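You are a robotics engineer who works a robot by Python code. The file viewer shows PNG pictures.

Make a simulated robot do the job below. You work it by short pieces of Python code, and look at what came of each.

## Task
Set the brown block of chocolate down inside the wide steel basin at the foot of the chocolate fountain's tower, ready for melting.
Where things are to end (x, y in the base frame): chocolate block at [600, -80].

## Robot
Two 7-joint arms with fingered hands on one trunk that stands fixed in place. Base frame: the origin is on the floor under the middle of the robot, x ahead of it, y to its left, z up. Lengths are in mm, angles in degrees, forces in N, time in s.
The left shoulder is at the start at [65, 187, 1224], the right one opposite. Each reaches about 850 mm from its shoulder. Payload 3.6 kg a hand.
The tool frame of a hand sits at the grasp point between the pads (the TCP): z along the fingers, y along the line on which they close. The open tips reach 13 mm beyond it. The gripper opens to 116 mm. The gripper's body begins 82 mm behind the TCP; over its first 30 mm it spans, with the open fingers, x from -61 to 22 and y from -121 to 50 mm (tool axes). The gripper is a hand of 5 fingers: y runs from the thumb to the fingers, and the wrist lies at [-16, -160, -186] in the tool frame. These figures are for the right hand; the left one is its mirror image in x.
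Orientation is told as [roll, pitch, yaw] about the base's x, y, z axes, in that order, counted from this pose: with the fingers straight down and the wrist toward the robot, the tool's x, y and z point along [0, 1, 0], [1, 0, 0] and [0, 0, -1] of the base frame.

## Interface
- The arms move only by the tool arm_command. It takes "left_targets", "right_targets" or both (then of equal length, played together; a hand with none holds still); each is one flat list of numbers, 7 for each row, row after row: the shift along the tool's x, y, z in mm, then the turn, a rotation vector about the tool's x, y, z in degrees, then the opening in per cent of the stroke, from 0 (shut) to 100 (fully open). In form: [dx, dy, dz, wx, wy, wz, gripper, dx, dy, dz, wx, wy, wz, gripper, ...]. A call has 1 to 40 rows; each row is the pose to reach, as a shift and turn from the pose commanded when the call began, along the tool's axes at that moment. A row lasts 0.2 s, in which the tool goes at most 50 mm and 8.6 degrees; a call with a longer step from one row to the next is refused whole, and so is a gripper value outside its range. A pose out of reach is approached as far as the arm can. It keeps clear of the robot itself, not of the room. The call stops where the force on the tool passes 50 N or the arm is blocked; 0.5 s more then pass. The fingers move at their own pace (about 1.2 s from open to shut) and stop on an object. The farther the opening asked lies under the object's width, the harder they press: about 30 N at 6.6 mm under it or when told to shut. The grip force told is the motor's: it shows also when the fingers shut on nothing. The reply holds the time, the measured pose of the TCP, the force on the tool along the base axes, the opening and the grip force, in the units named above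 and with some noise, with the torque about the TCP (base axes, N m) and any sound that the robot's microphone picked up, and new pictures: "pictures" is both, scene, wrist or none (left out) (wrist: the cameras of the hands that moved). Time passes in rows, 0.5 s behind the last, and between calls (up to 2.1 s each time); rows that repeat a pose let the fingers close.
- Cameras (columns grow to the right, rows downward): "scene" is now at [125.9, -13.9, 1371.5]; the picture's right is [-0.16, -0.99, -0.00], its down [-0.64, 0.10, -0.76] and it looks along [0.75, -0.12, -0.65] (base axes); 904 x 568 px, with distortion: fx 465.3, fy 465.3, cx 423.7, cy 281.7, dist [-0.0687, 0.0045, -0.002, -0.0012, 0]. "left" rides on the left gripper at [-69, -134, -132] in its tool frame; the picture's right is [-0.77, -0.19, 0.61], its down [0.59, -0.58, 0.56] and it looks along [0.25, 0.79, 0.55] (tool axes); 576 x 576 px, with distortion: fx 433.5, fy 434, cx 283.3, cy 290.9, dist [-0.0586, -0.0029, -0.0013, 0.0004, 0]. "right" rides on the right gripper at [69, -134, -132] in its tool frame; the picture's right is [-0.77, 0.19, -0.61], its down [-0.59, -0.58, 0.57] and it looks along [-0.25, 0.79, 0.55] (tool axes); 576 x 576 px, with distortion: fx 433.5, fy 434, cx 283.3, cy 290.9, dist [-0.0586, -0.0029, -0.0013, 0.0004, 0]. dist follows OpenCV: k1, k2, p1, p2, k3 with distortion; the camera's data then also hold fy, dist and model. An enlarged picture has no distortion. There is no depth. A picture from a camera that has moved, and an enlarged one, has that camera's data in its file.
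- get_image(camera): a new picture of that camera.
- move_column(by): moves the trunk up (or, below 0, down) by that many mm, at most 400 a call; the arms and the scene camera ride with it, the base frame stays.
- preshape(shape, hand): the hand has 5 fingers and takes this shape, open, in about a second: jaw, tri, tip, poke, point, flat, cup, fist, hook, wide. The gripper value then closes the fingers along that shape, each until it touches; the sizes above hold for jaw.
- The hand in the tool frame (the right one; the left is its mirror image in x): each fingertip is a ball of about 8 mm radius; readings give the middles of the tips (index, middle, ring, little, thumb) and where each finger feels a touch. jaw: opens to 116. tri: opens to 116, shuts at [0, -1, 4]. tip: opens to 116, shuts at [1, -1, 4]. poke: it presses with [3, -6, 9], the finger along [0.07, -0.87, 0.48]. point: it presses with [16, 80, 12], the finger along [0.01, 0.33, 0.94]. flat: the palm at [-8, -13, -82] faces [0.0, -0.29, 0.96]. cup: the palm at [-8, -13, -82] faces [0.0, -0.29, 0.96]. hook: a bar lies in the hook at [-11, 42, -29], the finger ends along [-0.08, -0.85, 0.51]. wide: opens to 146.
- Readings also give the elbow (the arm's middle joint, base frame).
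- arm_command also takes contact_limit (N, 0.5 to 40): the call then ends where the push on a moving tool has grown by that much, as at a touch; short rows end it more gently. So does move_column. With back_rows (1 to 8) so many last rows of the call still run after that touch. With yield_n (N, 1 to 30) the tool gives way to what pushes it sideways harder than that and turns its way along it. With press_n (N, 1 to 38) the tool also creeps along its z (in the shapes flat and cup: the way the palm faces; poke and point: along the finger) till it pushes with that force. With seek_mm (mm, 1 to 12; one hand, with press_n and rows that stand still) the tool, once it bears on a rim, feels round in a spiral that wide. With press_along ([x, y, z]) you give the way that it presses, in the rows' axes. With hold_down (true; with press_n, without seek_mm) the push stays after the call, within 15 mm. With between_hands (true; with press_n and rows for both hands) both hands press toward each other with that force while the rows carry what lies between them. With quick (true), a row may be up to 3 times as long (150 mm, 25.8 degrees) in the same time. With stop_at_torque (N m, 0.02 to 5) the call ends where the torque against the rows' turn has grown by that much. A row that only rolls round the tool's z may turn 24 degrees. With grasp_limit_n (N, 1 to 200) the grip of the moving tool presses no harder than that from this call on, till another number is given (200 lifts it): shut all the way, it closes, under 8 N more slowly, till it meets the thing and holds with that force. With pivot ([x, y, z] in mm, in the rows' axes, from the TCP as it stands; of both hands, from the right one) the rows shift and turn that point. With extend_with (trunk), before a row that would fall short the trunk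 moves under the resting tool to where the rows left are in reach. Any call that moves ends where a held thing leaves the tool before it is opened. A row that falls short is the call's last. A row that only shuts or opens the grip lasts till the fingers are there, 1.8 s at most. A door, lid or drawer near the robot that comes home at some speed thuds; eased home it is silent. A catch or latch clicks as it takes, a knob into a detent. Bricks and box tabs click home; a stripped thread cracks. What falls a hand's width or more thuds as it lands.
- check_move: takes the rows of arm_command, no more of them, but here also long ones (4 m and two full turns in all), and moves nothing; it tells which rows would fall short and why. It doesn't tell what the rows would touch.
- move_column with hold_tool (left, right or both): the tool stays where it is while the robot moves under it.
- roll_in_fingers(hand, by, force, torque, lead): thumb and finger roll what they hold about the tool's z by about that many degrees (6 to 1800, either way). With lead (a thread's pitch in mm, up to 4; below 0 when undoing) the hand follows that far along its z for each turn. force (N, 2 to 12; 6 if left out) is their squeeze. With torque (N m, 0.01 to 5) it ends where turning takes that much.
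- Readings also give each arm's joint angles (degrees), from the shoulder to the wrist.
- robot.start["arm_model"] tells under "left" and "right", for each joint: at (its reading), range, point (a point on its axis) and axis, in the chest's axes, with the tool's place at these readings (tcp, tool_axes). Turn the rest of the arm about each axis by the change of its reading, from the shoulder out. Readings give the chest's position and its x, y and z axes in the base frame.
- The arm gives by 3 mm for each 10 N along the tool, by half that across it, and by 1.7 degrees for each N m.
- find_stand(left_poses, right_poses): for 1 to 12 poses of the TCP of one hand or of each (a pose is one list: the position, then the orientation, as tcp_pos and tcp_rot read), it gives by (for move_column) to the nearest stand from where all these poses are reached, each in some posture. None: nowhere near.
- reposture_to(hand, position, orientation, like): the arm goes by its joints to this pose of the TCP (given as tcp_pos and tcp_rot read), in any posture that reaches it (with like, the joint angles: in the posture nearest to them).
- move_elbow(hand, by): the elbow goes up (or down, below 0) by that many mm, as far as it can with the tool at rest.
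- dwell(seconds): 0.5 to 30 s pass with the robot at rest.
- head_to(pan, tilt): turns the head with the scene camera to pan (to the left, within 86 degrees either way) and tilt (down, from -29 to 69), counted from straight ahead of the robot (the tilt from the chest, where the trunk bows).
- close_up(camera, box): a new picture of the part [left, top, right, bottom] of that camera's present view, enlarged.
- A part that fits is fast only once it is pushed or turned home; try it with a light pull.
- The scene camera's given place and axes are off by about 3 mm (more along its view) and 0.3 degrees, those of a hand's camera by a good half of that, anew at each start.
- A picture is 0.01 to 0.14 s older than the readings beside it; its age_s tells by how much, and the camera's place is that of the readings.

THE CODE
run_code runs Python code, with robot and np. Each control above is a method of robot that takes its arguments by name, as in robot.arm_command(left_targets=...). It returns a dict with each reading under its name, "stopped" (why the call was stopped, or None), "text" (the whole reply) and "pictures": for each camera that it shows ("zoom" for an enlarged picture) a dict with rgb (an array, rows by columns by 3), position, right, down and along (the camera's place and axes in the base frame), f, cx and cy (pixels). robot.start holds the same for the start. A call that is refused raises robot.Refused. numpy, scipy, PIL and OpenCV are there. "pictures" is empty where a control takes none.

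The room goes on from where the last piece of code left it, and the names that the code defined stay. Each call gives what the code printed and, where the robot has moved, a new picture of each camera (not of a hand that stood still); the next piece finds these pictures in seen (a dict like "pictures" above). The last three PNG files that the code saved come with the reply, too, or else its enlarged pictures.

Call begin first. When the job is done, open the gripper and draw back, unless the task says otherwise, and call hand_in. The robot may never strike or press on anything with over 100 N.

Request:
begin()

```text
The code runs in /workdir/runs/start0.
time: 0.0
left_tcp_pos: [600.0, -31.5, 1237.7]
left_tcp_rot: [0.0, -0.1, 0.1]
left_force: [0.1, -1.2, 0.7]
left_torque: [0.0, 0.01, 0.0]
left_finger_gap: 116.1
left_grasp_force: 0.2
left_shape: jaw
left_fingertips: [[-9.4, 65.4, 5.3], [10.4, 65.6, 5.0], [27.5, 65.5, -0.4], [43.9, 66.5, -20.0], [-0.1, -67.5, 4.0]]
left_joint angles: [90.5, 22.4, -29.6, 88.8, 33.2, -111.8, 51.3]
left_elbow: [379.3, 191.8, 1230.2]
right_tcp_pos: [384.6, -460.6, 1198.4]
right_tcp_rot: [0.0, 0.0, 0.1]
right_force: [0.2, -0.9, -0.3]
right_torque: [-0.03, -0.04, 0.0]
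right_finger_gap: 116.0
right_grasp_force: 0.0
right_shape: jaw
right_fingertips: [[9.5, 66.3, 5.0], [-9.7, 66.3, 4.9], [-28.3, 65.9, -0.1], [-44.0, 66.2, -19.9], [0.3, -66.8, 3.9]]
right_joint angles: [-12.7, 79.7, 62.2, 112.6, 88.0, -88.4, 11.4]
right_elbow: [21.5, -504.5, 1176.8]
trunk travel left (down, up): [-400.0, 362.0]
chest position: [24.5, -0.4, 1207.0]
chest axes: [[0.9968, -0.0002, -0.0794], [0.0002, 1.0, 0.0005], [0.0794, -0.0005, 0.9968]]
head pan, tilt: [-9.0, 40.7]
at 0 s; pictures: scene, right, left
```

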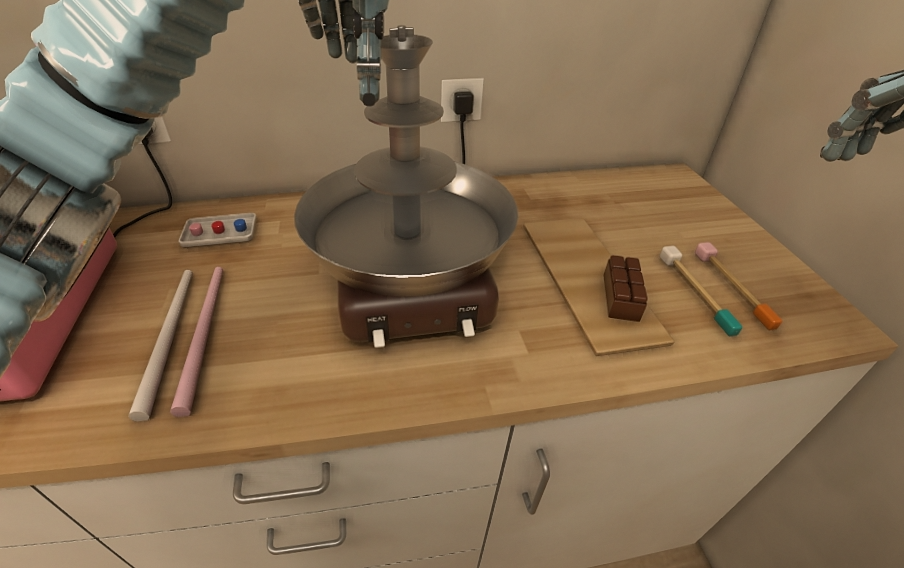

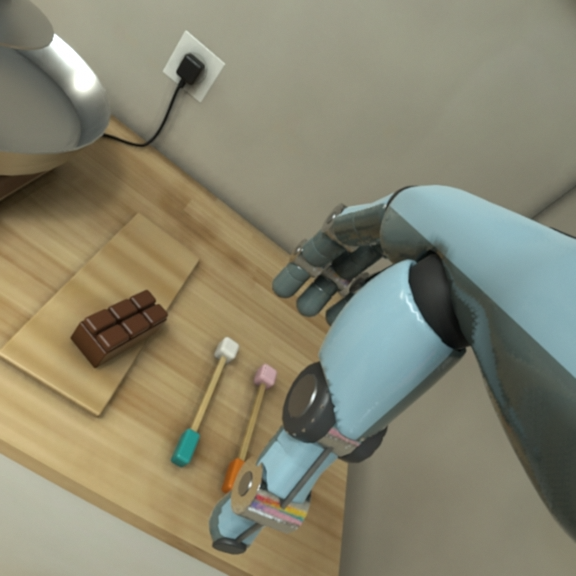

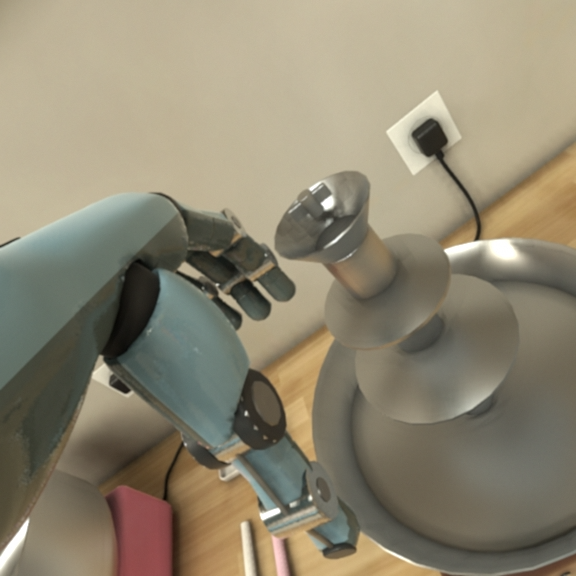

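```python
import numpy as np, json
for k,v in robot.start.items():
    if k not in('pictures','text'): print(k, v)
for c,p in robot.start['pictures'].items():
    print(c,{k:v for k,v in p.items() if k!='rgb'})
r1=robot.close_up(camera='scene',box=[570,220,690,340])
r2=robot.close_up(camera='right',box=[50,260,190,400])
r3=robot.close_up(camera='scene',box=[270,10,570,360])
for r in (r1,r2,r3):
    print({k:v for k,v in r['pictures']['zoom'].items() if k!='rgb'}, r['pictures']['zoom']['rgb'].shape)
```

```text
stopped None
time 0.0
left_tcp_pos [600.0, -31.5, 1237.7]
left_tcp_rot [0.0, -0.1, 0.1]
left_force [0.1, -1.2, 0.7]
left_torque [0.0, 0.01, 0.0]
left_finger_gap 116.1
left_grasp_force 0.2
left_shape jaw
left_fingertips [[-9.4, 65.4, 5.3], [10.4, 65.6, 5.0], [27.5, 65.5, -0.4], [43.9, 66.5, -20.0], [-0.1, -67.5, 4.0]]
left_joint angles [90.5, 22.4, -29.6, 88.8, 33.2, -111.8, 51.3]
left_elbow [379.3, 191.8, 1230.2]
right_tcp_pos [384.6, -460.6, 1198.4]
right_tcp_rot [0.0, 0.0, 0.1]
right_force [0.2, -0.9, -0.3]
right_torque [-0.03, -0.04, 0.0]
right_finger_gap 116.0
right_grasp_force 0.0
right_shape jaw
right_fingertips [[9.5, 66.3, 5.0], [-9.7, 66.3, 4.9], [-28.3, 65.9, -0.1], [-44.0, 66.2, -19.9], [0.3, -66.8, 3.9]]
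right_joint angles [-12.7, 79.7, 62.2, 112.6, 88.0, -88.4, 11.4]
right_elbow [21.5, -504.5, 1176.8]
trunk travel left (down, up) [-400.0, 362.0]
chest position [24.5, -0.4, 1207.0]
chest axes [[0.9968, -0.0002, -0.0794], [0.0002, 1.0, 0.0005], [0.0794, -0.0005, 0.9968]]
head pan, tilt [-9.0, 40.7]
arm_model {'left': {'at': [90.53, 22.37, -29.58, 88.77, 33.19, -111.83, 51.33], 'range': [[-66.0, 170.0], [-23.0, 147.0], [-147.0, 147.0], [2.0, 144.0], [-164.0, 164.0], [-115.0, 115.0], [-172.0, 172.0]], 'point': [[19.6, 125.2, 0.0], [39.7, 187.2, 19.3], [132.9, 195.1, 22.7], [351.4, 192.1, 50.5], [385.7, 128.2, 114.5], [397.0, -13.6, 249.0], [440.7, -13.7, 215.5]], 'axis': [[0.0001, -0.9555, -0.295], [-0.0097, -0.295, 0.9554], [-0.9959, -0.0835, -0.0359], [0.0834, -0.6822, -0.7264], [-0.0576, 0.7245, -0.6869], [-0.4748, -0.6251, -0.6195], [-0.7938, 0.0003, 0.6082]], 'slides': [False, False, False, False, False, False, False], 'tcp': [571.4, -29.9, 75.9], 'tool_axes': [[0.0, 1.0, -0.0005], [0.9969, 0.0001, 0.0792], [0.0792, -0.0005, -0.9969]]}, 'right': {'at': [-12.7, 79.72, 62.22, 112.57, 87.99, -88.41, 11.4], 'range': [[-66.0, 170.0], [-23.0, 147.0], [-147.0, 147.0], [2.0, 144.0], [-164.0, 164.0], [-115.0, 115.0], [-172.0, 172.0]], 'point': [[19.5, -124.0, 0.1], [15.1, -191.9, 0.6], [5.6, -283.6, -15.0], [1.8, -503.5, -29.6], [63.0, -513.8, 44.5], [184.0, -475.1, 193.6], [227.7, -475.1, 160.1]], 'axis': [[-0.0001, -0.9552, 0.296], [-0.9756, 0.0651, 0.2096], [-0.1014, -0.9807, -0.1672], [-0.7725, -0.0284, 0.6344], [0.6178, 0.1978, 0.7611], [0.1199, -0.9802, 0.1574], [0.7939, -0.0005, -0.608]], 'slides': [False, False, False, False, False, False, False], 'tcp': [358.4, -459.0, 20.5], 'tool_axes': [[0.0003, 1.0, -0.0005], [0.9968, -0.0002, 0.0794], [0.0794, -0.0005, -0.9968]]}}
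scene {'position': array([ 125.9,  -13.9, 1371.5]), 'right': array([-1.567e-01, -9.877e-01, -4.000e-04]), 'down': array([-0.6445,  0.1026, -0.7577]), 'along': array([ 0.7484, -0.1184, -0.6526]), 'f': 465.3, 'cx': 423.7, 'cy': 281.7, 'fy': 465.3, 'dist': array([-0.0687,  0.0045, -0.002 , -0.0012,  0.    ]), 'model': 'radial', 'age_s': 0.016}
right {'position': array([ 248.3, -393.2, 1331.7]), 'right': array([ 0.1877, -0.7695,  0.6103]), 'down': array([-0.5773, -0.5892, -0.5653]), 'along': array([ 0.7947, -0.2462, -0.5549]), 'f': 433.5, 'cx': 283.3, 'cy': 290.9, 'fy': 434.0, 'dist': array([-0.0586, -0.0029, -0.0013,  0.0004,  0.    ]), 'model': 'radial', 'age_s': 0.035}
left {'position': array([ 465.6,  -99. , 1371.8]), 'right': array([-0.1878, -0.7692, -0.6109]), 'down': array([-0.5789,  0.5891, -0.5637]), 'along': array([ 0.7935,  0.2478, -0.5559]), 'f': 433.5, 'cx': 283.3, 'cy': 290.9, 'fy': 434.0, 'dist': array([-0.0586, -0.0029, -0.0013,  0.0004,  0.    ]), 'model': 'radial', 'age_s': 0.039}
{'position': array([ 125.9,  -13.9, 1371.5]), 'right': array([-1.567e-01, -9.877e-01, -4.000e-04]), 'down': array([-0.6445,  0.1026, -0.7577]), 'along': array([ 0.7484, -0.1184, -0.6526]), 'f': 2156.0, 'cx': -523.7, 'cy': 291.5, 'age_s': 0.016} (571, 904, 3)
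{'position': array([ 248.3, -393.2, 1331.7]), 'right': array([ 0.1877, -0.7695,  0.6103]), 'down': array([-0.5773, -0.5892, -0.5653]), 'along': array([ 0.7947, -0.2462, -0.5549]), 'f': 1718.6, 'cx': 946.9, 'cy': 128.3, 'age_s': 0.035} (576, 576, 3)
{'position': array([ 125.9,  -13.9, 1371.5]), 'right': array([-1.567e-01, -9.877e-01, -4.000e-04]), 'down': array([-0.6445,  0.1026, -0.7577]), 'along': array([ 0.7484, -0.1184, -0.6526]), 'f': 740.2, 'cx': 457.4, 'cy': 444.4, 'age_s': 0.016} (571, 904, 3)
at 0 s; pictures: 002_zoom.png, 003_zoom.png, 004_zoom.png
```

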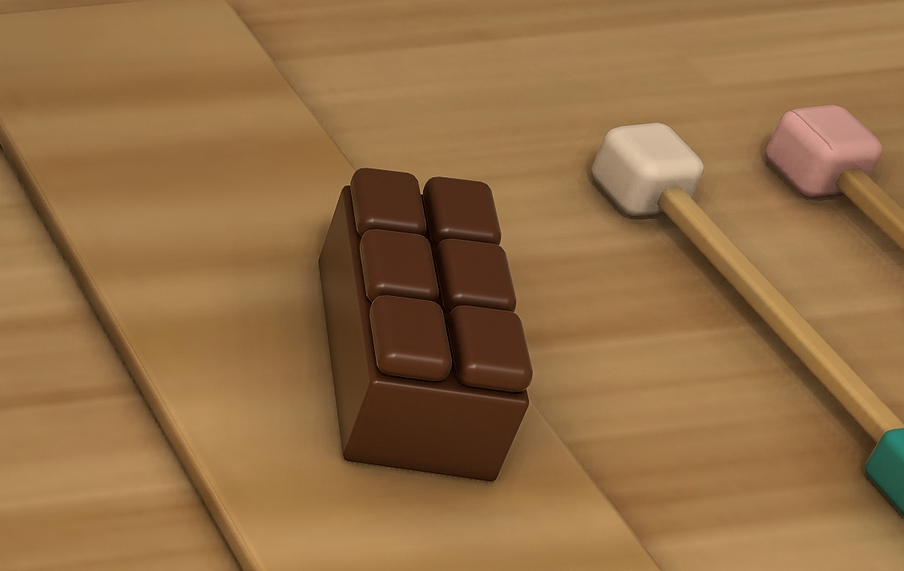

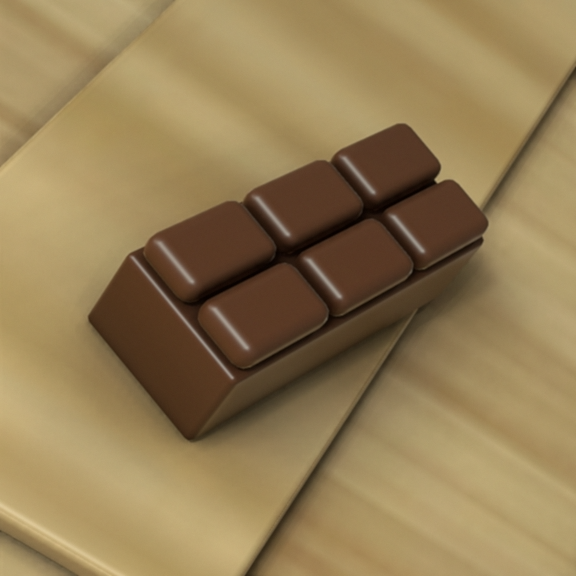

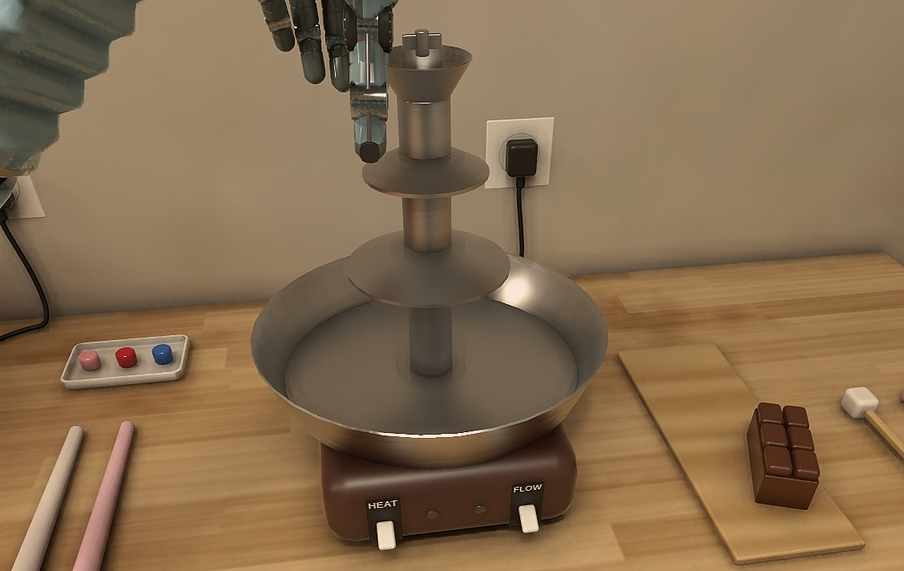

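```python
import cv2
def ray(p,u,v):
    if 'dist' in p:
        K=np.array([[p['f'],0,p['cx']],[0,p.get('fy',p['f']),p['cy']],[0,0,1]])
        x,y=cv2.undistortPoints(np.array([[[u,v]]],float),K,np.array(p['dist']))[0,0]
    else:
        x=(u-p['cx'])/p['f'];y=(v-p['cy'])/p['f']
    d=x*np.array(p['right'])+y*np.array(p['down'])+np.array(p['along'])
    return np.array(p['position']),d/np.linalg.norm(d)
def tri(*obs):
    A=np.zeros((3,3));b=np.zeros(3);rs=[]
    for p,u,v in obs:
        o,d=ray(p,u,v);M=np.eye(3)-np.outer(d,d);A+=M;b+=M@o;rs.append((o,M))
    X=np.linalg.solve(A,b)
    return X.round(1),[round(float(np.linalg.norm(M@(X-o))),1) for o,M in rs]
def atz(p,u,v,z):
    o,d=ray(p,u,v);return (o+d*(z-o[2])/d[2]).round(1)
def proj(p,X):
    X=np.atleast_2d(X)-np.array(p['position'])
    c=np.stack([X@p['right'],X@p['down'],X@p['along']],1)
    x=c[:,0]/c[:,2];y=c[:,1]/c[:,2]
    if 'dist' in p:
        k1,k2,p1,p2,k3=p['dist'];r=x*x+y*y;f=1+k1*r+k2*r*r+k3*r**3
        x,y=x*f+2*p1*x*y+p2*(r+2*x*x),y*f+p1*(r+2*y*y)+2*p2*x*y
    return np.stack([p['f']*x+p['cx'],p.get('fy',p['f'])*y+p['cy']],1)
Z1,Z2,Z3=[r['pictures']['zoom'] for r in (r1,r2,r3)]
S0,R0,L0=[robot.start['pictures'][c] for c in('scene','right','left')]
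for n,a,b in [('bnl',(345,459),(88,319)),('bnr',(495,481),(192,441)),('tnl',(372,380),(133,251)),('tnr',(529,396),(238,378)),('pip nl',(409,332),(210,245)),('pip fr',(462,204),(437,217)),('pip fl',(386,196),(388,160)),('pip nr',(490,342),(263,308))]:
    print(n,tri((Z1,*a),(Z2,*b)))
print('board nr',tri((S0,673,344),(R0,100,414)),'board fl',tri((S0,524,224),(R0,139,213)),'fr',tri((S0,586,220),(R0,200,260)))
print('white',tri((S0,671,255),(R0,227,349)))
print('top',tri((Z3,422,31),(L0,309,197)))
print('plug',tri((S0,464,103),(L0,429,137),(R0,190,68)))
r4=robot.close_up(camera='left',box=[270,160,576,576])
r5=robot.close_up(camera='scene',box=[285,140,530,300])
Z4,Z5=[r['pictures']['zoom'] for r in (r4,r5)]
```

```text
bnl (array([ 554.7, -358. ,  889.6]), [1.0, 1.0])
bnr (array([ 539.7, -400.4,  888.6]), [0.7, 0.7])
tnl (array([ 556.2, -357.9,  922.9]), [0.5, 0.5])
tnr (array([ 539.6, -399.6,  924.7]), [1.1, 1.1])
pip nl (array([ 565.7, -372.5,  931.2]), [1.0, 1.0])
pip fr (array([ 619.7, -418.2,  932.8]), [1.3, 1.3])
pip fl (array([ 628.6, -396.6,  931.8]), [1.3, 1.3])
pip nr (array([ 556.8, -393.8,  932.3]), [0.8, 0.8])
board nr (array([ 498.4, -432.6,  881.4]), [1.0, 1.0]) board fl (array([ 814. , -312.9,  887.4]), [0.5, 0.5]) fr (array([ 804.8, -432.2,  891.4]), [0.3, 0.3])
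white (array([ 674.8, -531.8,  894.5]), [0.0, 0.0])
top (array([ 693. ,  -79.8, 1254.5]), [0.7, 0.7])
plug (array([ 998.8, -229.2, 1052.5]), [1.8, 1.8, 0.5])
at 0 s; pictures: 005_zoom.png, 006_zoom.png
```

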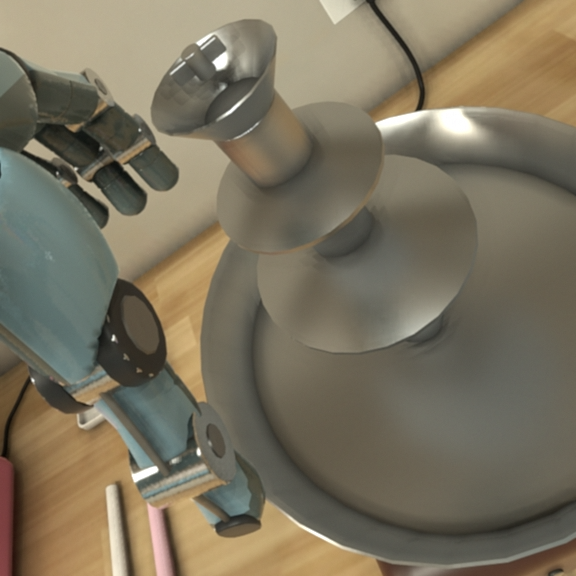

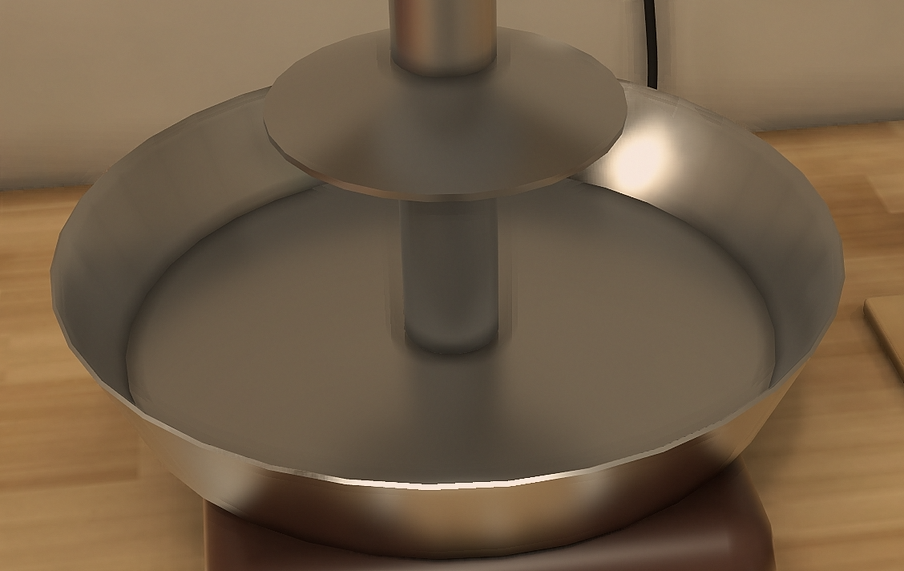

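```python
from scipy.optimize import least_squares
from PIL import Image, ImageDraw
def fitc(obs,x0,fix=None):
    def res(q):
        cx,cy,z,r=q
        out=[]
        for p,pts in obs:
            for u,v in pts:
                o,d=ray(p,u,v);X=o+d*(z-o[2])/d[2]
                out.append(np.hypot(X[0]-cx,X[1]-cy)-r)
        if fix is not None: out+= [(cx-fix[0])*3,(cy-fix[1])*3]
        return np.array(out)
    s=least_squares(res,x0);return s.x.round(1),np.abs(s.fun).max().round(1)
rim=[(Z5,[(51,275),(70,345),(130,404),(215,449),(330,480),(440,489),(560,477),(700,436),(790,380),(843,280),(818,195),(750,132),(680,100),(230,101),(110,168),(65,228)]),(Z4,[(202,345),(212,270),(215,425),(300,522),(400,560),(470,564),(560,549),(470,107),(545,117),(400,116)])]
print('rim',fitc(rim,[690,-80,1030,160]))
fl=[(Z5,[(127,360),(150,295),(220,228),(310,186),(590,184),(690,226),(755,290),(775,360)]),(Z4,[(254,360),(270,430),(330,494),(400,523),(470,532),(560,515),(480,165),(560,186)])]
print('floor',fitc(fl,[690,-80,1000,130]))
d1=[(Z5,[(264,115),(290,165),(350,191),(450,201),(560,183),(615,145),(627,108),(595,61),(520,32),(360,37),(290,70)]),(Z4,[(258,275),(280,325),(340,352),(400,343),(455,298),(477,235),(455,180),(400,155)])]
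print('disc1',fitc(d1,[690,-80,1090,70]))
d2=[(Z3,[(362,172),(380,190),(425,198),(470,190),(489,172),(470,154),(380,156)]),(Z4,[(218,205),(235,242),(280,253),(335,231),(375,185),(382,145),(365,113),(325,102)])]
print('disc2',fitc(d2,[690,-80,1150,50]))
print(atz(Z5,452,354,985),atz(Z5,452,354,975))
```

```text
rim (array([ 698.4,  -79.3, 1019.3,  157.9]), np.float64(4.8))
floor (array([696.8, -79.2, 976.6, 134.7]), np.float64(3.0))
disc1 (array([ 701.5,  -79.4, 1075.2,   70.5]), np.float64(2.1))
disc2 (array([ 700.5,  -78.9, 1155.7,   50. ]), np.float64(2.3))
[665.  -75.7 985. ] [679.  -77.3 975. ]
at 0 s; pictures: none, as the robot has not moved
```

```python
from scipy.spatial.transform import Rotation as Rot
Rb=np.array([[0,1,0],[1,0,0],[0,0,-1]],float).T
def RM(rpy): return Rot.from_euler('xyz',rpy,degrees=True).as_matrix()@Rb
def RPY(R): return Rot.from_matrix(R@Rb.T).as_euler('xyz',degrees=True)
print(robot.find_stand(right_poses=[[593,-396,910,-25,0,-20.5],[593,-396,1080,-25,0,-20.5],[570,-80,1080,-25,0,90],[600,-80,998,-25,0,90]])['text'])
r=robot.head_to(pan=35,tilt=40)
print(r['text'])
SL=r['pictures']['scene']
```

```text
by: -100.0
time: 1.5
left_tcp_pos: [599.4, -29.9, 1237.4]
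left_tcp_rot: [0.1, 0.0, 0.1]
left_force: [0.1, -0.8, 0.4]
left_torque: [-0.04, 0.01, 0.01]
left_finger_gap: 116.1
left_grasp_force: 0.0
left_shape: jaw
left_fingertips: [[-9.4, 65.4, 5.3], [10.4, 65.6, 5.0], [27.5, 65.5, -0.4], [43.9, 66.5, -20.0], [-0.1, -67.5, 4.0]]
left_joint angles: [90.5, 22.4, -29.6, 88.9, 33.2, -111.9, 51.3]
left_elbow: [378.6, 192.5, 1228.9]
right_tcp_pos: [384.3, -460.7, 1198.6]
right_tcp_rot: [0.1, 0.0, 0.1]
right_force: [0.2, 0.5, -0.5]
right_torque: [0.0, -0.01, 0.03]
right_finger_gap: 116.0
right_grasp_force: 0.0
right_shape: jaw
right_fingertips: [[9.5, 66.3, 5.0], [-9.7, 66.3, 4.9], [-28.3, 65.9, -0.1], [-44.0, 66.2, -19.9], [0.3, -66.8, 3.9]]
right_joint angles: [-12.7, 79.7, 62.3, 112.5, 88.0, -88.5, 11.4]
right_elbow: [24.3, -501.9, 1175.5]
trunk travel left (down, up): [-400.0, 362.0]
chest position: [24.5, -0.4, 1207.0]
chest axes: [[0.9968, 0.0001, -0.0794], [0.0, 1.0, 0.0005], [0.0794, -0.0005, 0.9968]]
head pan, tilt: [35.0, 40.0]
at 2 s; pictures: scene
```

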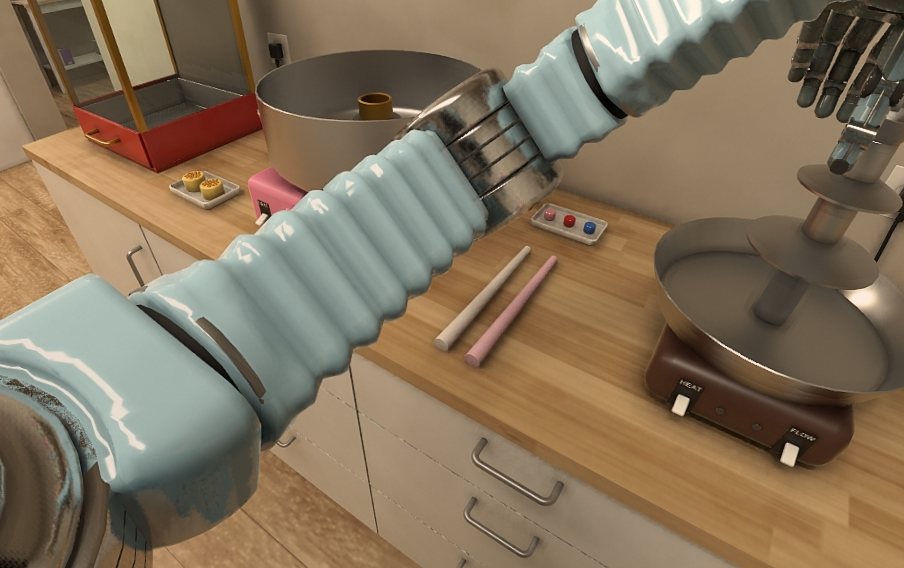

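```python
last=r
def cur(h): return np.array(last[h+'_tcp_pos'],float),RM(last[h+'_tcp_rot'])
cmd={h:cur(h) for h in('left','right')}
grip={'left':100,'right':100}
def rows_to(h,wps,step=25,astep=5,g=None,hold=0):
    p0,R0_=cmd[h];p,R=p0,R0_;rows=[]
    g=grip[h] if g is None else g
    for q,rpy in wps:
        q=np.array(q,float);Q=RM(rpy) if np.size(rpy)==3 else rpy
        w=Rot.from_matrix(R.T@Q).as_rotvec()
        n=int(max(1,np.ceil(np.linalg.norm(q-p)/step),np.ceil(np.degrees(np.linalg.norm(w))/astep)))
        for i in range(1,n+1):
            pi=p+(q-p)*i/n;Ri=R@Rot.from_rotvec(w*i/n).as_matrix()
            rows.append(list(R0_.T@(pi-p0))+list(Rot.from_matrix(R0_.T@Ri).as_rotvec(degrees=True))+[g])
        p,R=q,Q
    rows+=[rows[-1]]*hold
    return [float(x) for r_ in rows for x in r_],(p,R)
def show(h,r):
    print('stopped',r['stopped'],'t',r['time'])
    for k in('tcp_pos','tcp_rot','force','torque','finger_gap','grasp_force','joint angles','elbow'): print(' ',k,r.get(h+'_'+k))
    for k in r:
        if k not in robot.start and k not in('text','pictures'): print('  *',k,r[k])
def go(h,wps,step=25,astep=5,g=None,hold=0,**kw):
    global last
    rows,end=rows_to(h,wps,step,astep,g,hold)
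    r=robot.arm_command(**{h+'_targets':rows},**kw);last=r
    if g is not None: grip[h]=g
    m=cur(h)
    if r['stopped'] or np.linalg.norm(m[0]-end[0])>6: cmd[h]=m;print('!! off target / stopped')
    else: cmd[h]=end
    show(h,r);return r
def chk(h,wps,step=60,astep=15):
    rows,_=rows_to(h,wps,step,astep);print(robot.check_move(**{h+'_targets':rows})['text'])
cmd['left']=(np.array([600,-30.5,1237.6]),RM([0,0,0.1]))
wl=[([540,40,1250],[0,0,0]),([430,300,1260],[0,0,0])]
chk('left',wl)
```

```text
every row is in reach
left fingertips at the last pose, as now bent (base frame): [[496.0, 291.0, 1255.0], [496.0, 310.0, 1255.0], [496.0, 328.0, 1260.0], [496.0, 344.0, 1280.0], [363.0, 300.0, 1256.0]]
at 2 s; pictures: scene
```

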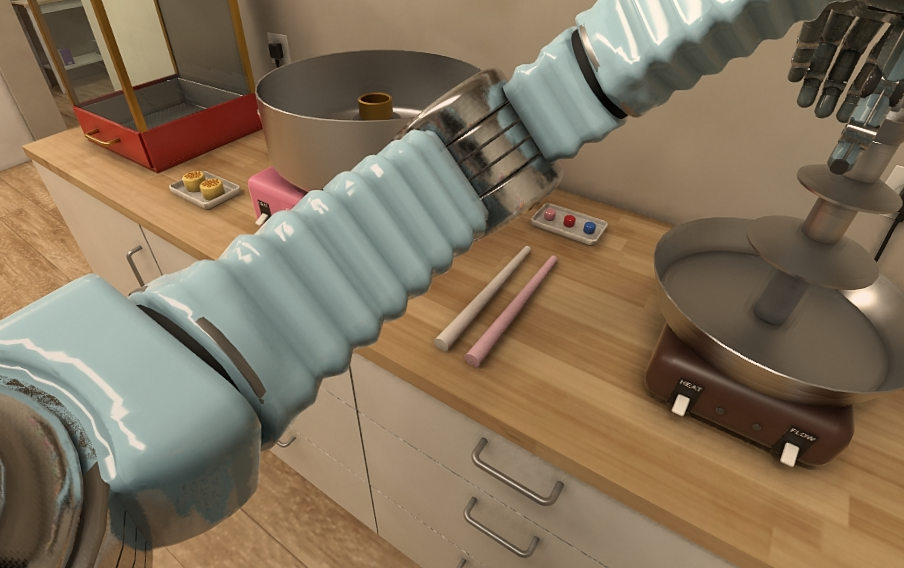

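```python
go('left',wl)
last=robot.head_to(pan=-18,tilt=42)
print(last['text'])
```

```text
stopped None t 5.9
  tcp_pos [429.7, 299.8, 1259.4]
  tcp_rot [0.0, -0.1, 0.1]
  force [0.2, 0.7, 0.8]
  torque [0.0, -0.03, 0.03]
  finger_gap 116.1
  grasp_force 0.1
  joint angles [59.1, 118.8, -20.2, 123.5, 101.6, -66.5, 40.9]
  elbow [39.2, 469.5, 1354.8]
  * left joints allow a turn about the tool's z of [100.0, -30.0]
time: 7.5
left_tcp_pos: [429.9, 300.0, 1259.3]
left_tcp_rot: [0.0, -0.1, 0.1]
left_force: [0.1, -0.2, 0.4]
left_torque: [-0.01, -0.05, 0.0]
left_finger_gap: 116.1
left_grasp_force: 0.0
left_shape: jaw
left_fingertips: [[-9.4, 65.4, 5.3], [10.4, 65.6, 5.0], [27.5, 65.5, -0.4], [43.9, 66.5, -20.0], [-0.1, -67.5, 4.0]]
left_joint angles: [59.1, 118.8, -20.1, 123.5, 101.5, -66.5, 40.9]
left_elbow: [39.2, 469.5, 1354.8]
right_tcp_pos: [384.6, -460.1, 1198.9]
right_tcp_rot: [0.0, 0.0, 0.1]
right_force: [0.6, 0.1, -0.6]
right_torque: [0.01, 0.0, 0.03]
right_finger_gap: 116.0
right_grasp_force: 0.0
right_shape: jaw
right_fingertips: [[9.5, 66.3, 5.0], [-9.7, 66.3, 4.9], [-28.3, 65.9, -0.1], [-44.0, 66.2, -19.9], [0.3, -66.8, 3.9]]
right_joint angles: [-12.3, 79.6, 62.0, 112.6, 87.9, -88.6, 11.4]
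right_elbow: [21.5, -502.9, 1177.3]
trunk travel left (down, up): [-400.0, 362.0]
chest position: [24.2, 0.1, 1207.5]
chest axes: [[0.9969, 0.0, -0.0789], [0.0, 1.0, 0.0001], [0.0789, -0.0001, 0.9969]]
head pan, tilt: [-17.9, 42.0]
at 7 s; pictures: scene, left
```

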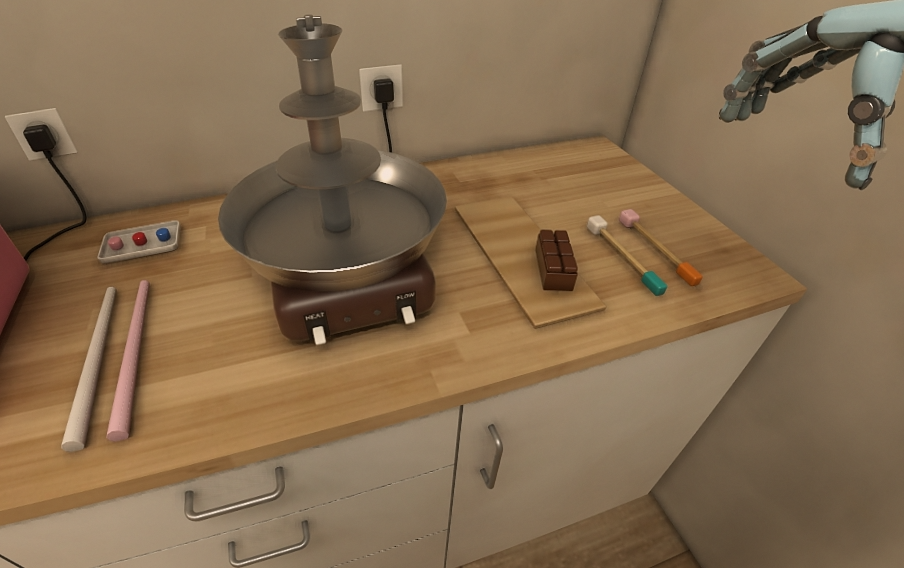

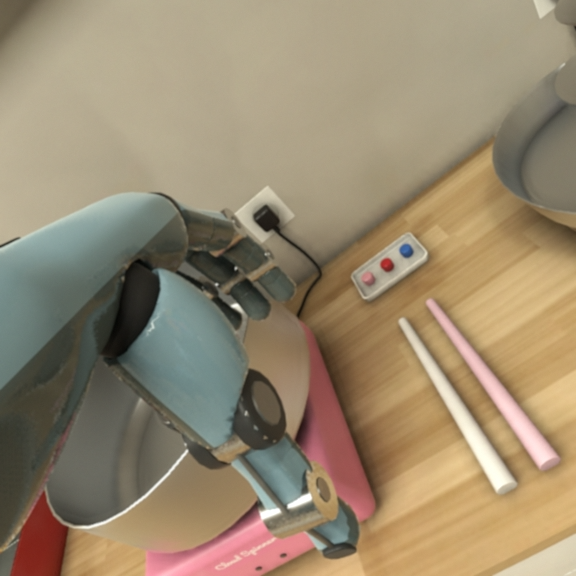

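```python
S1=seen['scene']
cmd['right']=(np.array([384.6,-460.4,1198.6]),RM([0,0,0.1]))
for T in (20,25):
    print(T)
    chk('right',[([593,-396,1080],[-T,0,-20.5]),([593,-396,910],[-T,0,-20.5]),([593,-396,1080],[-T,0,-20.5]),([480,-260,1100],[-T,0,40]),([550,-80,1090],[-T,0,90]),([600,-80,998],[-T,0,90])])
    for p in ([593,-396,910,-T,0,-20.5],[600,-80,998,-T,0,90],[560,-80,1080,-T,0,90]): print(p,robot.find_stand(right_poses=[p])['text'])
```

```text
20
every row is in reach
right fingertips at the last pose, as now bent (base frame): [[593.0, -14.0, 991.0], [610.0, -14.0, 997.0], [626.0, -14.0, 1008.0], [634.0, -14.0, 1032.0], [600.0, -147.0, 995.0]]
[593, -396, 910, -20, 0, -20.5] by: 0.0
[600, -80, 998, -20, 0, 90] by: -200.0
[560, -80, 1080, -20, 0, 90] by: 0.0
25
every row is in reach
right fingertips at the last pose, as now bent (base frame): [[593.0, -14.0, 990.0], [611.0, -14.0, 998.0], [625.0, -14.0, 1010.0], [631.0, -14.0, 1035.0], [601.0, -147.0, 995.0]]
[593, -396, 910, -25, 0, -20.5] by: 0.0
[600, -80, 998, -25, 0, 90] by: -100.0
[560, -80, 1080, -25, 0, 90] by: 0.0
at 7 s; pictures: scene
```

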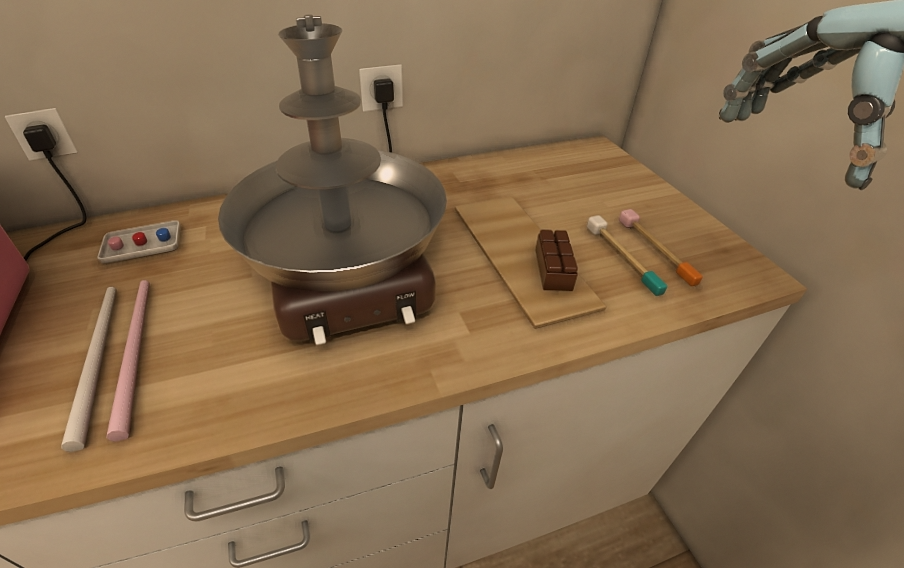

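```python
go('right',[([560,-400,1050],[-25,0,-20.5])],hold=2)
ra=robot.get_image(camera='right');Ra=ra['pictures']['right']
uv=proj(Ra,[593,-396,912])[0];print(uv)
za=robot.close_up(camera='right',box=[int(uv[0]-90),int(uv[1]-90),int(uv[0]+90),int(uv[1]+90)])['pictures']['zoom']
```

```text
stopped None t 10.2
  tcp_pos [560.3, -398.4, 1050.1]
  tcp_rot [-25.0, 0.1, -20.7]
  force [0.6, 0.8, 0.1]
  torque [0.01, -0.01, -0.01]
  finger_gap 116.0
  grasp_force 0.0
  joint angles [-46.8, 145.7, 33.6, 104.7, 58.9, -54.7, 80.8]
  elbow [212.5, -377.9, 1389.6]
  * left_mean force [-0.08, 0.05, 0.0]
  * right_mean force [0.58, 0.02, -0.2]
  * right joints allow a turn about the tool's z of [20.0, -20.0]
[ 84.52847648 360.90504366]
Traceback (most recent call last):
  File "code8", line 4, in <module>
    za=robot.close_up(camera='right',box=[int(uv[0]-90),int(uv[1]-90),int(uv[0]+90),int(uv[1]+90)])['pictures']['zoom']
       ~~~~~~~~~~~~~~^^^^^^^^^^^^^^^^^^^^^^^^^^^^^^^^^^^^^^^^^^^^^^^^^^^^^^^^^^^^^^^^^^^^^^^^^^^^^^
Refused: -5 is not a number from 0 to 576
at 10 s; pictures: scene, right
```

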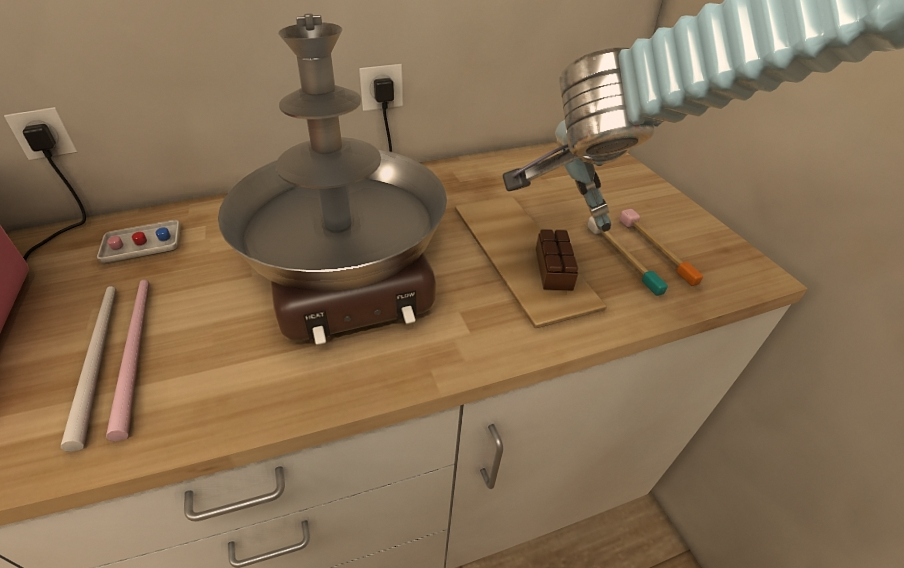

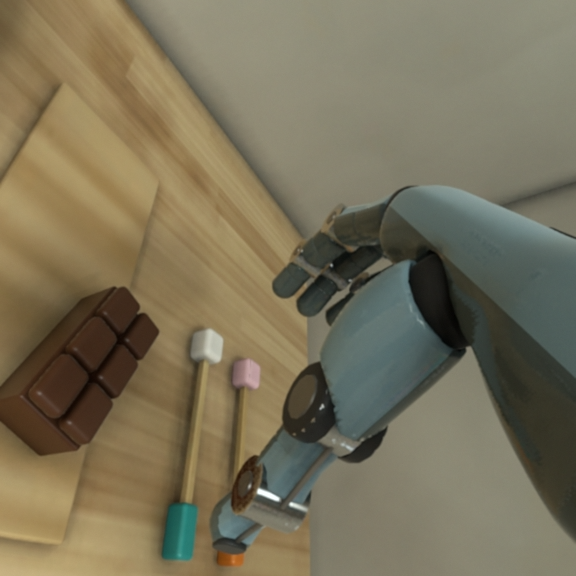

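```python
za=robot.close_up(camera='right',box=[0,275,190,465])['pictures']['zoom']
zb=robot.close_up(camera='scene',box=[505,220,615,300])['pictures']['zoom']
```

```text
at 10 s; pictures: 027_zoom.png, 028_zoom.png
```

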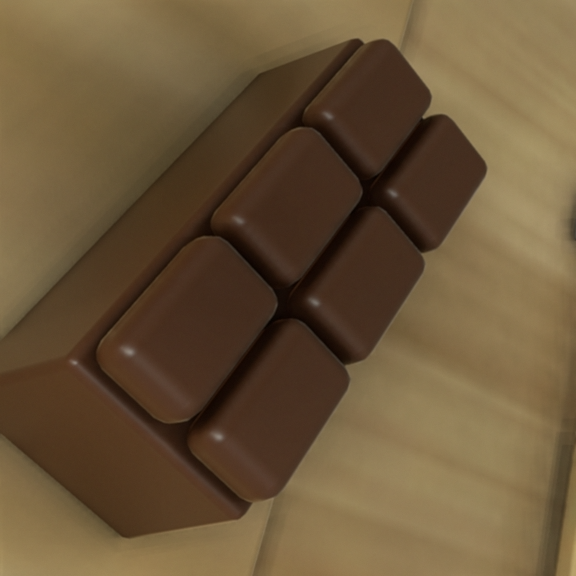

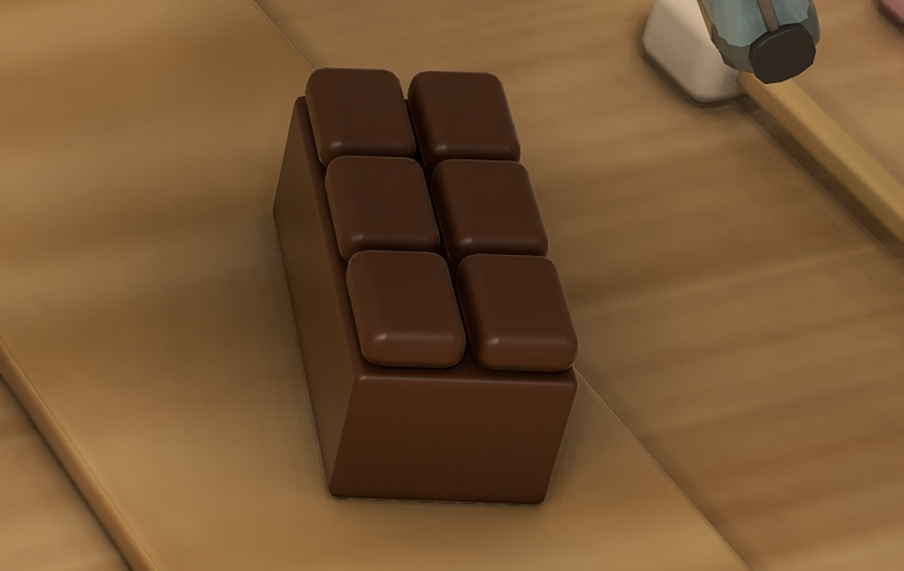

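```python
def corner(q,a,b,c):
    x,y,z0,yaw,L,W,H=q;t=np.radians(yaw)
    return np.array([x+a*L/2*np.cos(t)-b*W/2*np.sin(t),y+a*L/2*np.sin(t)+b*W/2*np.cos(t),z0+c*H])
ob=[(Z1,(-1,1,0),(344,460)),(Z1,(-1,-1,0),(496,482)),(Z1,(-1,1,1),(372,379)),(Z1,(-1,-1,1),(530,395)),(Z1,(1,1,1),(344,185)),(Z1,(1,1,0),(318,262)),
(Z2,(-1,1,0),(87,319)),(Z2,(-1,-1,0),(192,442)),(Z2,(-1,1,1),(133,250)),(Z2,(-1,-1,1),(238,378)),(Z2,(1,-1,1),(485,240)),
(za,(-1,1,1),(73,360)),(za,(-1,-1,0),(124,540)),(za,(-1,-1,1),(245,518)),(za,(1,1,1),(359,37)),(za,(1,1,0),(258,74)),
(zb,(-1,1,0),(330,497)),(zb,(-1,-1,0),(544,505)),(zb,(-1,1,1),(358,376)),(zb,(-1,-1,1),(579,381)),(zb,(1,1,1),(296,96)),(zb,(1,1,0),(272,212))]
def res(q): return np.concatenate([(proj(p,corner(q,*c))[0]-uv)*np.linalg.norm(corner(q,*c)-p['position'])/p['f'] for p,c,uv in ob])
s=least_squares(res,[593,-396,889,-20,96,45,35]);B=s.x;print(B.round(1));print(s.fun.round(1).reshape(-1,2).T)
last=robot.preshape(shape='tri',hand='right');print(last['right_fingertips'],last['right_finger_gap'])
```

```text
[ 591.9 -395.9  890.5  -21.    98.3   45.4   34.8]
[[ 0.4  0.7  1.1  1.3  0.6  0.5 -0.  -0.9 -0.9 -0.3  0.2 -0.1  0.5 -0.
  -0.2 -0.4  0.5  0.6  0.7  0.9  0.6  0.5]
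 [ 0.6  0.4  0.5  2.3 -0.   0.8 -1.7 -1.1 -0.7 -0.1 -1.  -1.4 -1.8 -1.1
  -0.8 -0.7  0.3  0.2 -0.1  0.5 -0.1  0.7]]
[[9.0, 66.3, 4.7], [-9.7, 66.3, 4.9], [-27.5, -24.6, -47.0], [-37.2, -28.7, -53.7], [0.3, -66.8, 3.9]] 106.6
at 11 s; pictures: scene, right
```

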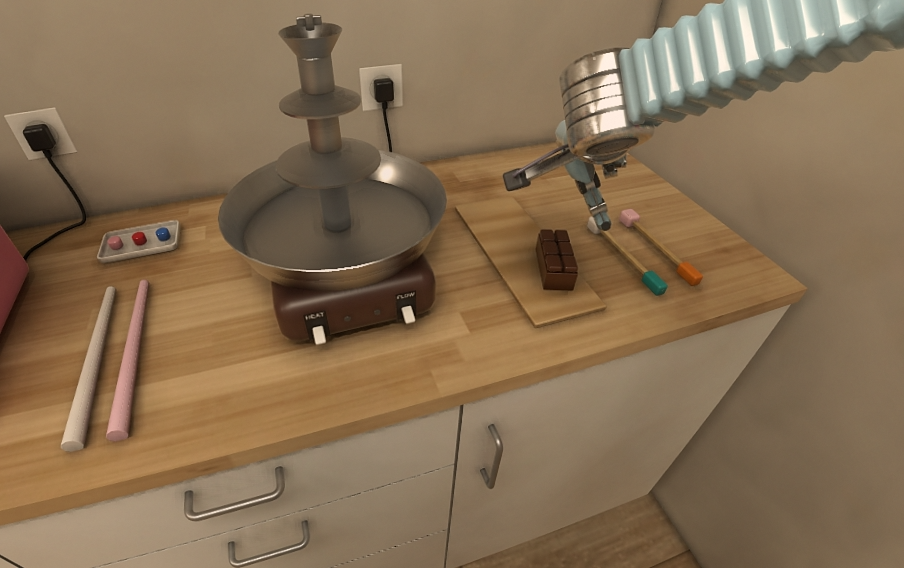

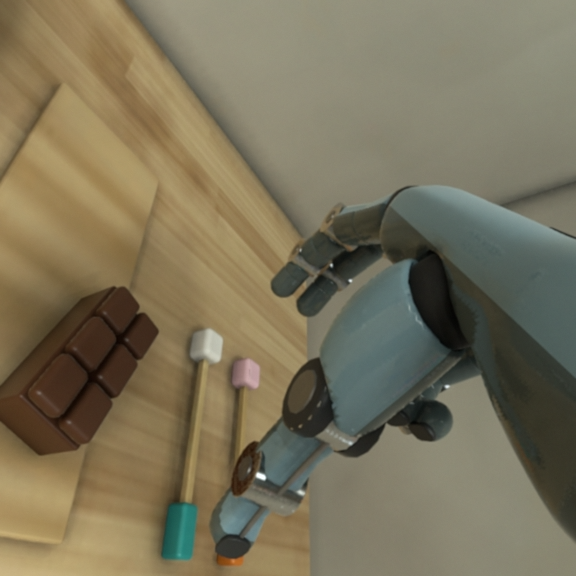

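```python
last=robot.preshape(shape='jaw',hand='right');print(last['right_fingertips'],last['right_finger_gap'])
yaw=-21;ux=np.array([np.cos(np.radians(yaw+90)),np.sin(np.radians(yaw+90)),0])
G=np.array([591.7,-396,911])+3*ux
go('right',[(G+[0,0,50],[-25,0,yaw])],step=20,hold=2)
print(last['right_fingertips'])
```

```text
[[9.3, 66.0, 5.3], [-9.7, 66.3, 4.9], [-28.4, 56.1, 2.9], [-44.1, 57.5, -13.6], [0.3, -66.8, 3.9]] 116.0
!! off target / stopped
stopped None t 13.5
  tcp_pos [579.5, -395.9, 992.3]
  tcp_rot [-25.1, 0.2, -20.7]
  force [0.3, -0.2, 0.0]
  torque [0.06, 0.01, -0.01]
  finger_gap 116.0
  grasp_force 0.0
  joint angles [-66.3, 146.7, 48.7, 97.8, 50.6, -57.6, 82.9]
  elbow [241.6, -384.5, 1332.3]
  * right hand out of reach, approached as far as the arm can row 4 (row 4: joint 1, 2 at its end (1 is at the shoulder); short by 15.0 mm and 0.0 degrees)
  * right joints allow a turn about the tool's z of [0.0, -30.0]
[[9.3, 66.0, 5.3], [-9.7, 66.3, 4.9], [-26.6, 67.3, 0.2], [-43.9, 66.3, -20.0], [0.1, -65.8, 4.1]]
at 13 s; pictures: scene, right
```

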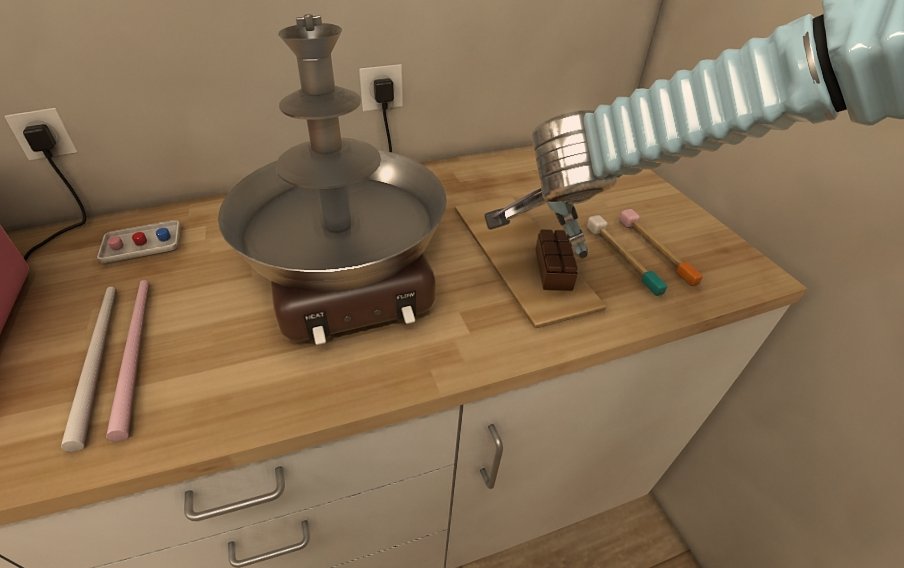

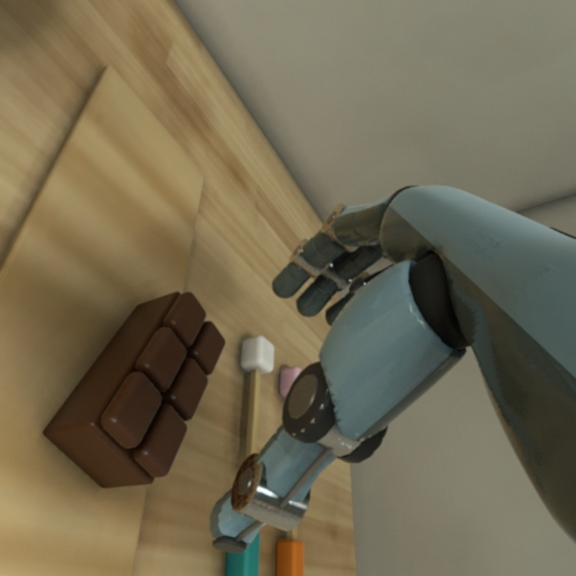

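```python
AM=robot.start['arm_model']['right']
def fk(q,cp=None,ca=None):
    cp=np.array(last['chest position']) if cp is None else cp
    C=np.array(last['chest axes']).T if ca is None else ca
    R=np.eye(3);t=np.zeros(3);pts=[]
    for i in range(7):
        a=np.array(AM['axis'][i]);a/=np.linalg.norm(a);p=np.array(AM['point'][i])
        pts.append(cp+C@(R@p+t))
        Ri=Rot.from_rotvec(a*np.radians(q[i]-AM['at'][i])).as_matrix()
        t=R@(p-Ri@p)+t;R=R@Ri
    return cp+C@(R@np.array(AM['tcp'])+t),C@R@np.array(AM['tool_axes']).T,np.array(pts)
p,R,pts=fk(last['right_joint angles']);print(p,RPY(R),pts[3],last['chest position'])
rng=np.array(AM['range'])
def iks(P,rpy,n=60,cp=None):
    Q=RM(rpy);out=[];rs=np.random.RandomState(0)
    def f(q):
        p,R,_=fk(q,cp);return np.r_[p-P,Rot.from_matrix(Q.T@R).as_rotvec()*300]
    for k in range(n):
        s=least_squares(f,rs.uniform(rng[:,0],rng[:,1]),bounds=(rng[:,0],rng[:,1]),max_nfev=60)
        if s.cost<1: out.append(s.x)
    out.sort(key=lambda q:-np.min(np.minimum(q-rng[:,0],rng[:,1]-q)))
    return out
for P,rpy in((G,[-25,0,yaw]),(np.array([601,-80,998]),[-25,0,90])):
    o=iks(P,rpy,40);print(P)
    for q in o[:14]: print(q.round(0),round(np.min(np.minimum(q-rng[:,0],rng[:,1]-q))),fk(q)[2][3].round(0))
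```

```text
[ 580.39719338 -394.92388147  993.43826085] [-25.0670473    0.06305115 -20.72092931] [ 241.61759942 -385.32588466 1334.91477612] [24.8, -0.6, 1207.1]
[ 592.77510385 -393.19925872  911.        ]
[ 50.  67. -56.  99.  23. -78.  61.] 37 [ 234. -441. 1140.]
[ 30.  15.  12.  98. -19. -81.   0.] 34 [ 213. -261.  946.]
[ 31.  10.  17.  98. -23. -79.  -5.] 33 [ 218. -235.  944.]
[ 39.  59. -37.  99.  15. -83.  49.] 32 [ 221. -429. 1087.]
[ 35.  53. -28.  98.  10. -84.  42.] 31 [ 214. -414. 1054.]
[ 33.  50. -23.  98.   7. -85.  38.] 30 [ 211. -405. 1040.]
[ 33.  49. -22.  98.   7. -85.  37.] 30 [ 211. -402. 1036.]
[ 29.  38. -11.  98.  -2. -86.  25.] 29 [ 207. -366.  996.]
[ 29.  39. -11.  98.  -1. -86.  26.] 29 [ 207. -368.  997.]
[ 35.  -1.  30.  99. -30. -73. -17.] 22 [ 231. -178.  949.]
[  57.   69.  -66.  100. -155.   77. -114.] 9 [ 242. -442. 1165.]
[  55.   69.  -63.  100. -155.   77. -115.] 9 [ 240. -442. 1159.]
[ 48. -16.  53.  99. 141.  62. 145.] 7 [260. -98. 988.]
[ 97. -17. 125.  99. 144.  30.  93.] 6 [ 335.  -34. 1177.]
[601 -80 998]
[ 63.  58. -51.  86. -69.  51. 106.] 58 [ 293. -395. 1158.]
[ 78.  63. -76.  87. -49.  39.  96.] 57 [ 298. -397. 1220.]
[ 73.  62. -69.  87. -55.  42. 100.] 57 [ 296. -399. 1204.]
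[ 82.  64. -83.  87. -42.  36.  92.] 57 [ 300. -394. 1238.]
[ 89.  64. -94.  87. -31.  33.  84.] 53 [ 303. -388. 1261.]
[ 55.  50. -34.  86.  98. -62. -71.] 53 [ 290. -377. 1109.]
[  95.   64. -103.   87.  -20.   31.   76.] 44 [ 306. -379. 1280.]
[  95.   64. -103.   87.  -19.   31.   75.] 44 [ 307. -379. 1281.]
[  97.   63. -106.   87.  -16.   30.   73.] 41 [ 307. -376. 1286.]
[ 49.  37. -15.  85.  83. -76. -70.] 39 [ 290. -337. 1057.]
[ 79.  64. -78.  87. 133. -38. -85.] 31 [ 299. -396. 1226.]
[ 47.  27.  -3.  85.  72. -87. -73.] 28 [ 292. -295. 1029.]
[ 106.   60. -121.   86.    7.   30.   56.] 26 [ 313. -354. 1318.]
[  48.   18.    8.   85. -118.   96.  103.] 19 [ 296. -253. 1014.]
at 13 s; pictures: none, as the robot has not moved
```

```python
go('right',[([560,-400,1050],[-25,0,yaw])],step=20)
last=robot.move_elbow(hand='right',by=-200);show('right',last)
```

```text
stopped None t 14.7
  tcp_pos [559.6, -400.6, 1050.1]
  tcp_rot [-24.9, 0.0, -21.0]
  force [0.5, -0.2, 0.8]
  torque [-0.04, -0.03, 0.03]
  finger_gap 116.0
  grasp_force 0.1
  joint angles [-56.9, 139.8, 48.4, 103.9, 55.4, -61.9, 75.6]
  elbow [205.2, -402.5, 1357.9]
  * right joints allow a turn about the tool's z of [20.0, -30.0]
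stopped None t 15.7
  tcp_pos [559.6, -400.8, 1050.0]
  tcp_rot [-25.0, 0.0, -21.1]
  force [0.6, -0.1, 0.0]
  torque [-0.01, -0.01, -0.03]
  finger_gap 116.0
  grasp_force 0.0
  joint angles [-66.5, 136.9, 60.9, 103.4, 52.4, -66.4, 71.9]
  elbow [204.8, -419.5, 1337.2]
  * right hand out of reach, approached as far as the arm can row 1
at 16 s; pictures: scene, right
```

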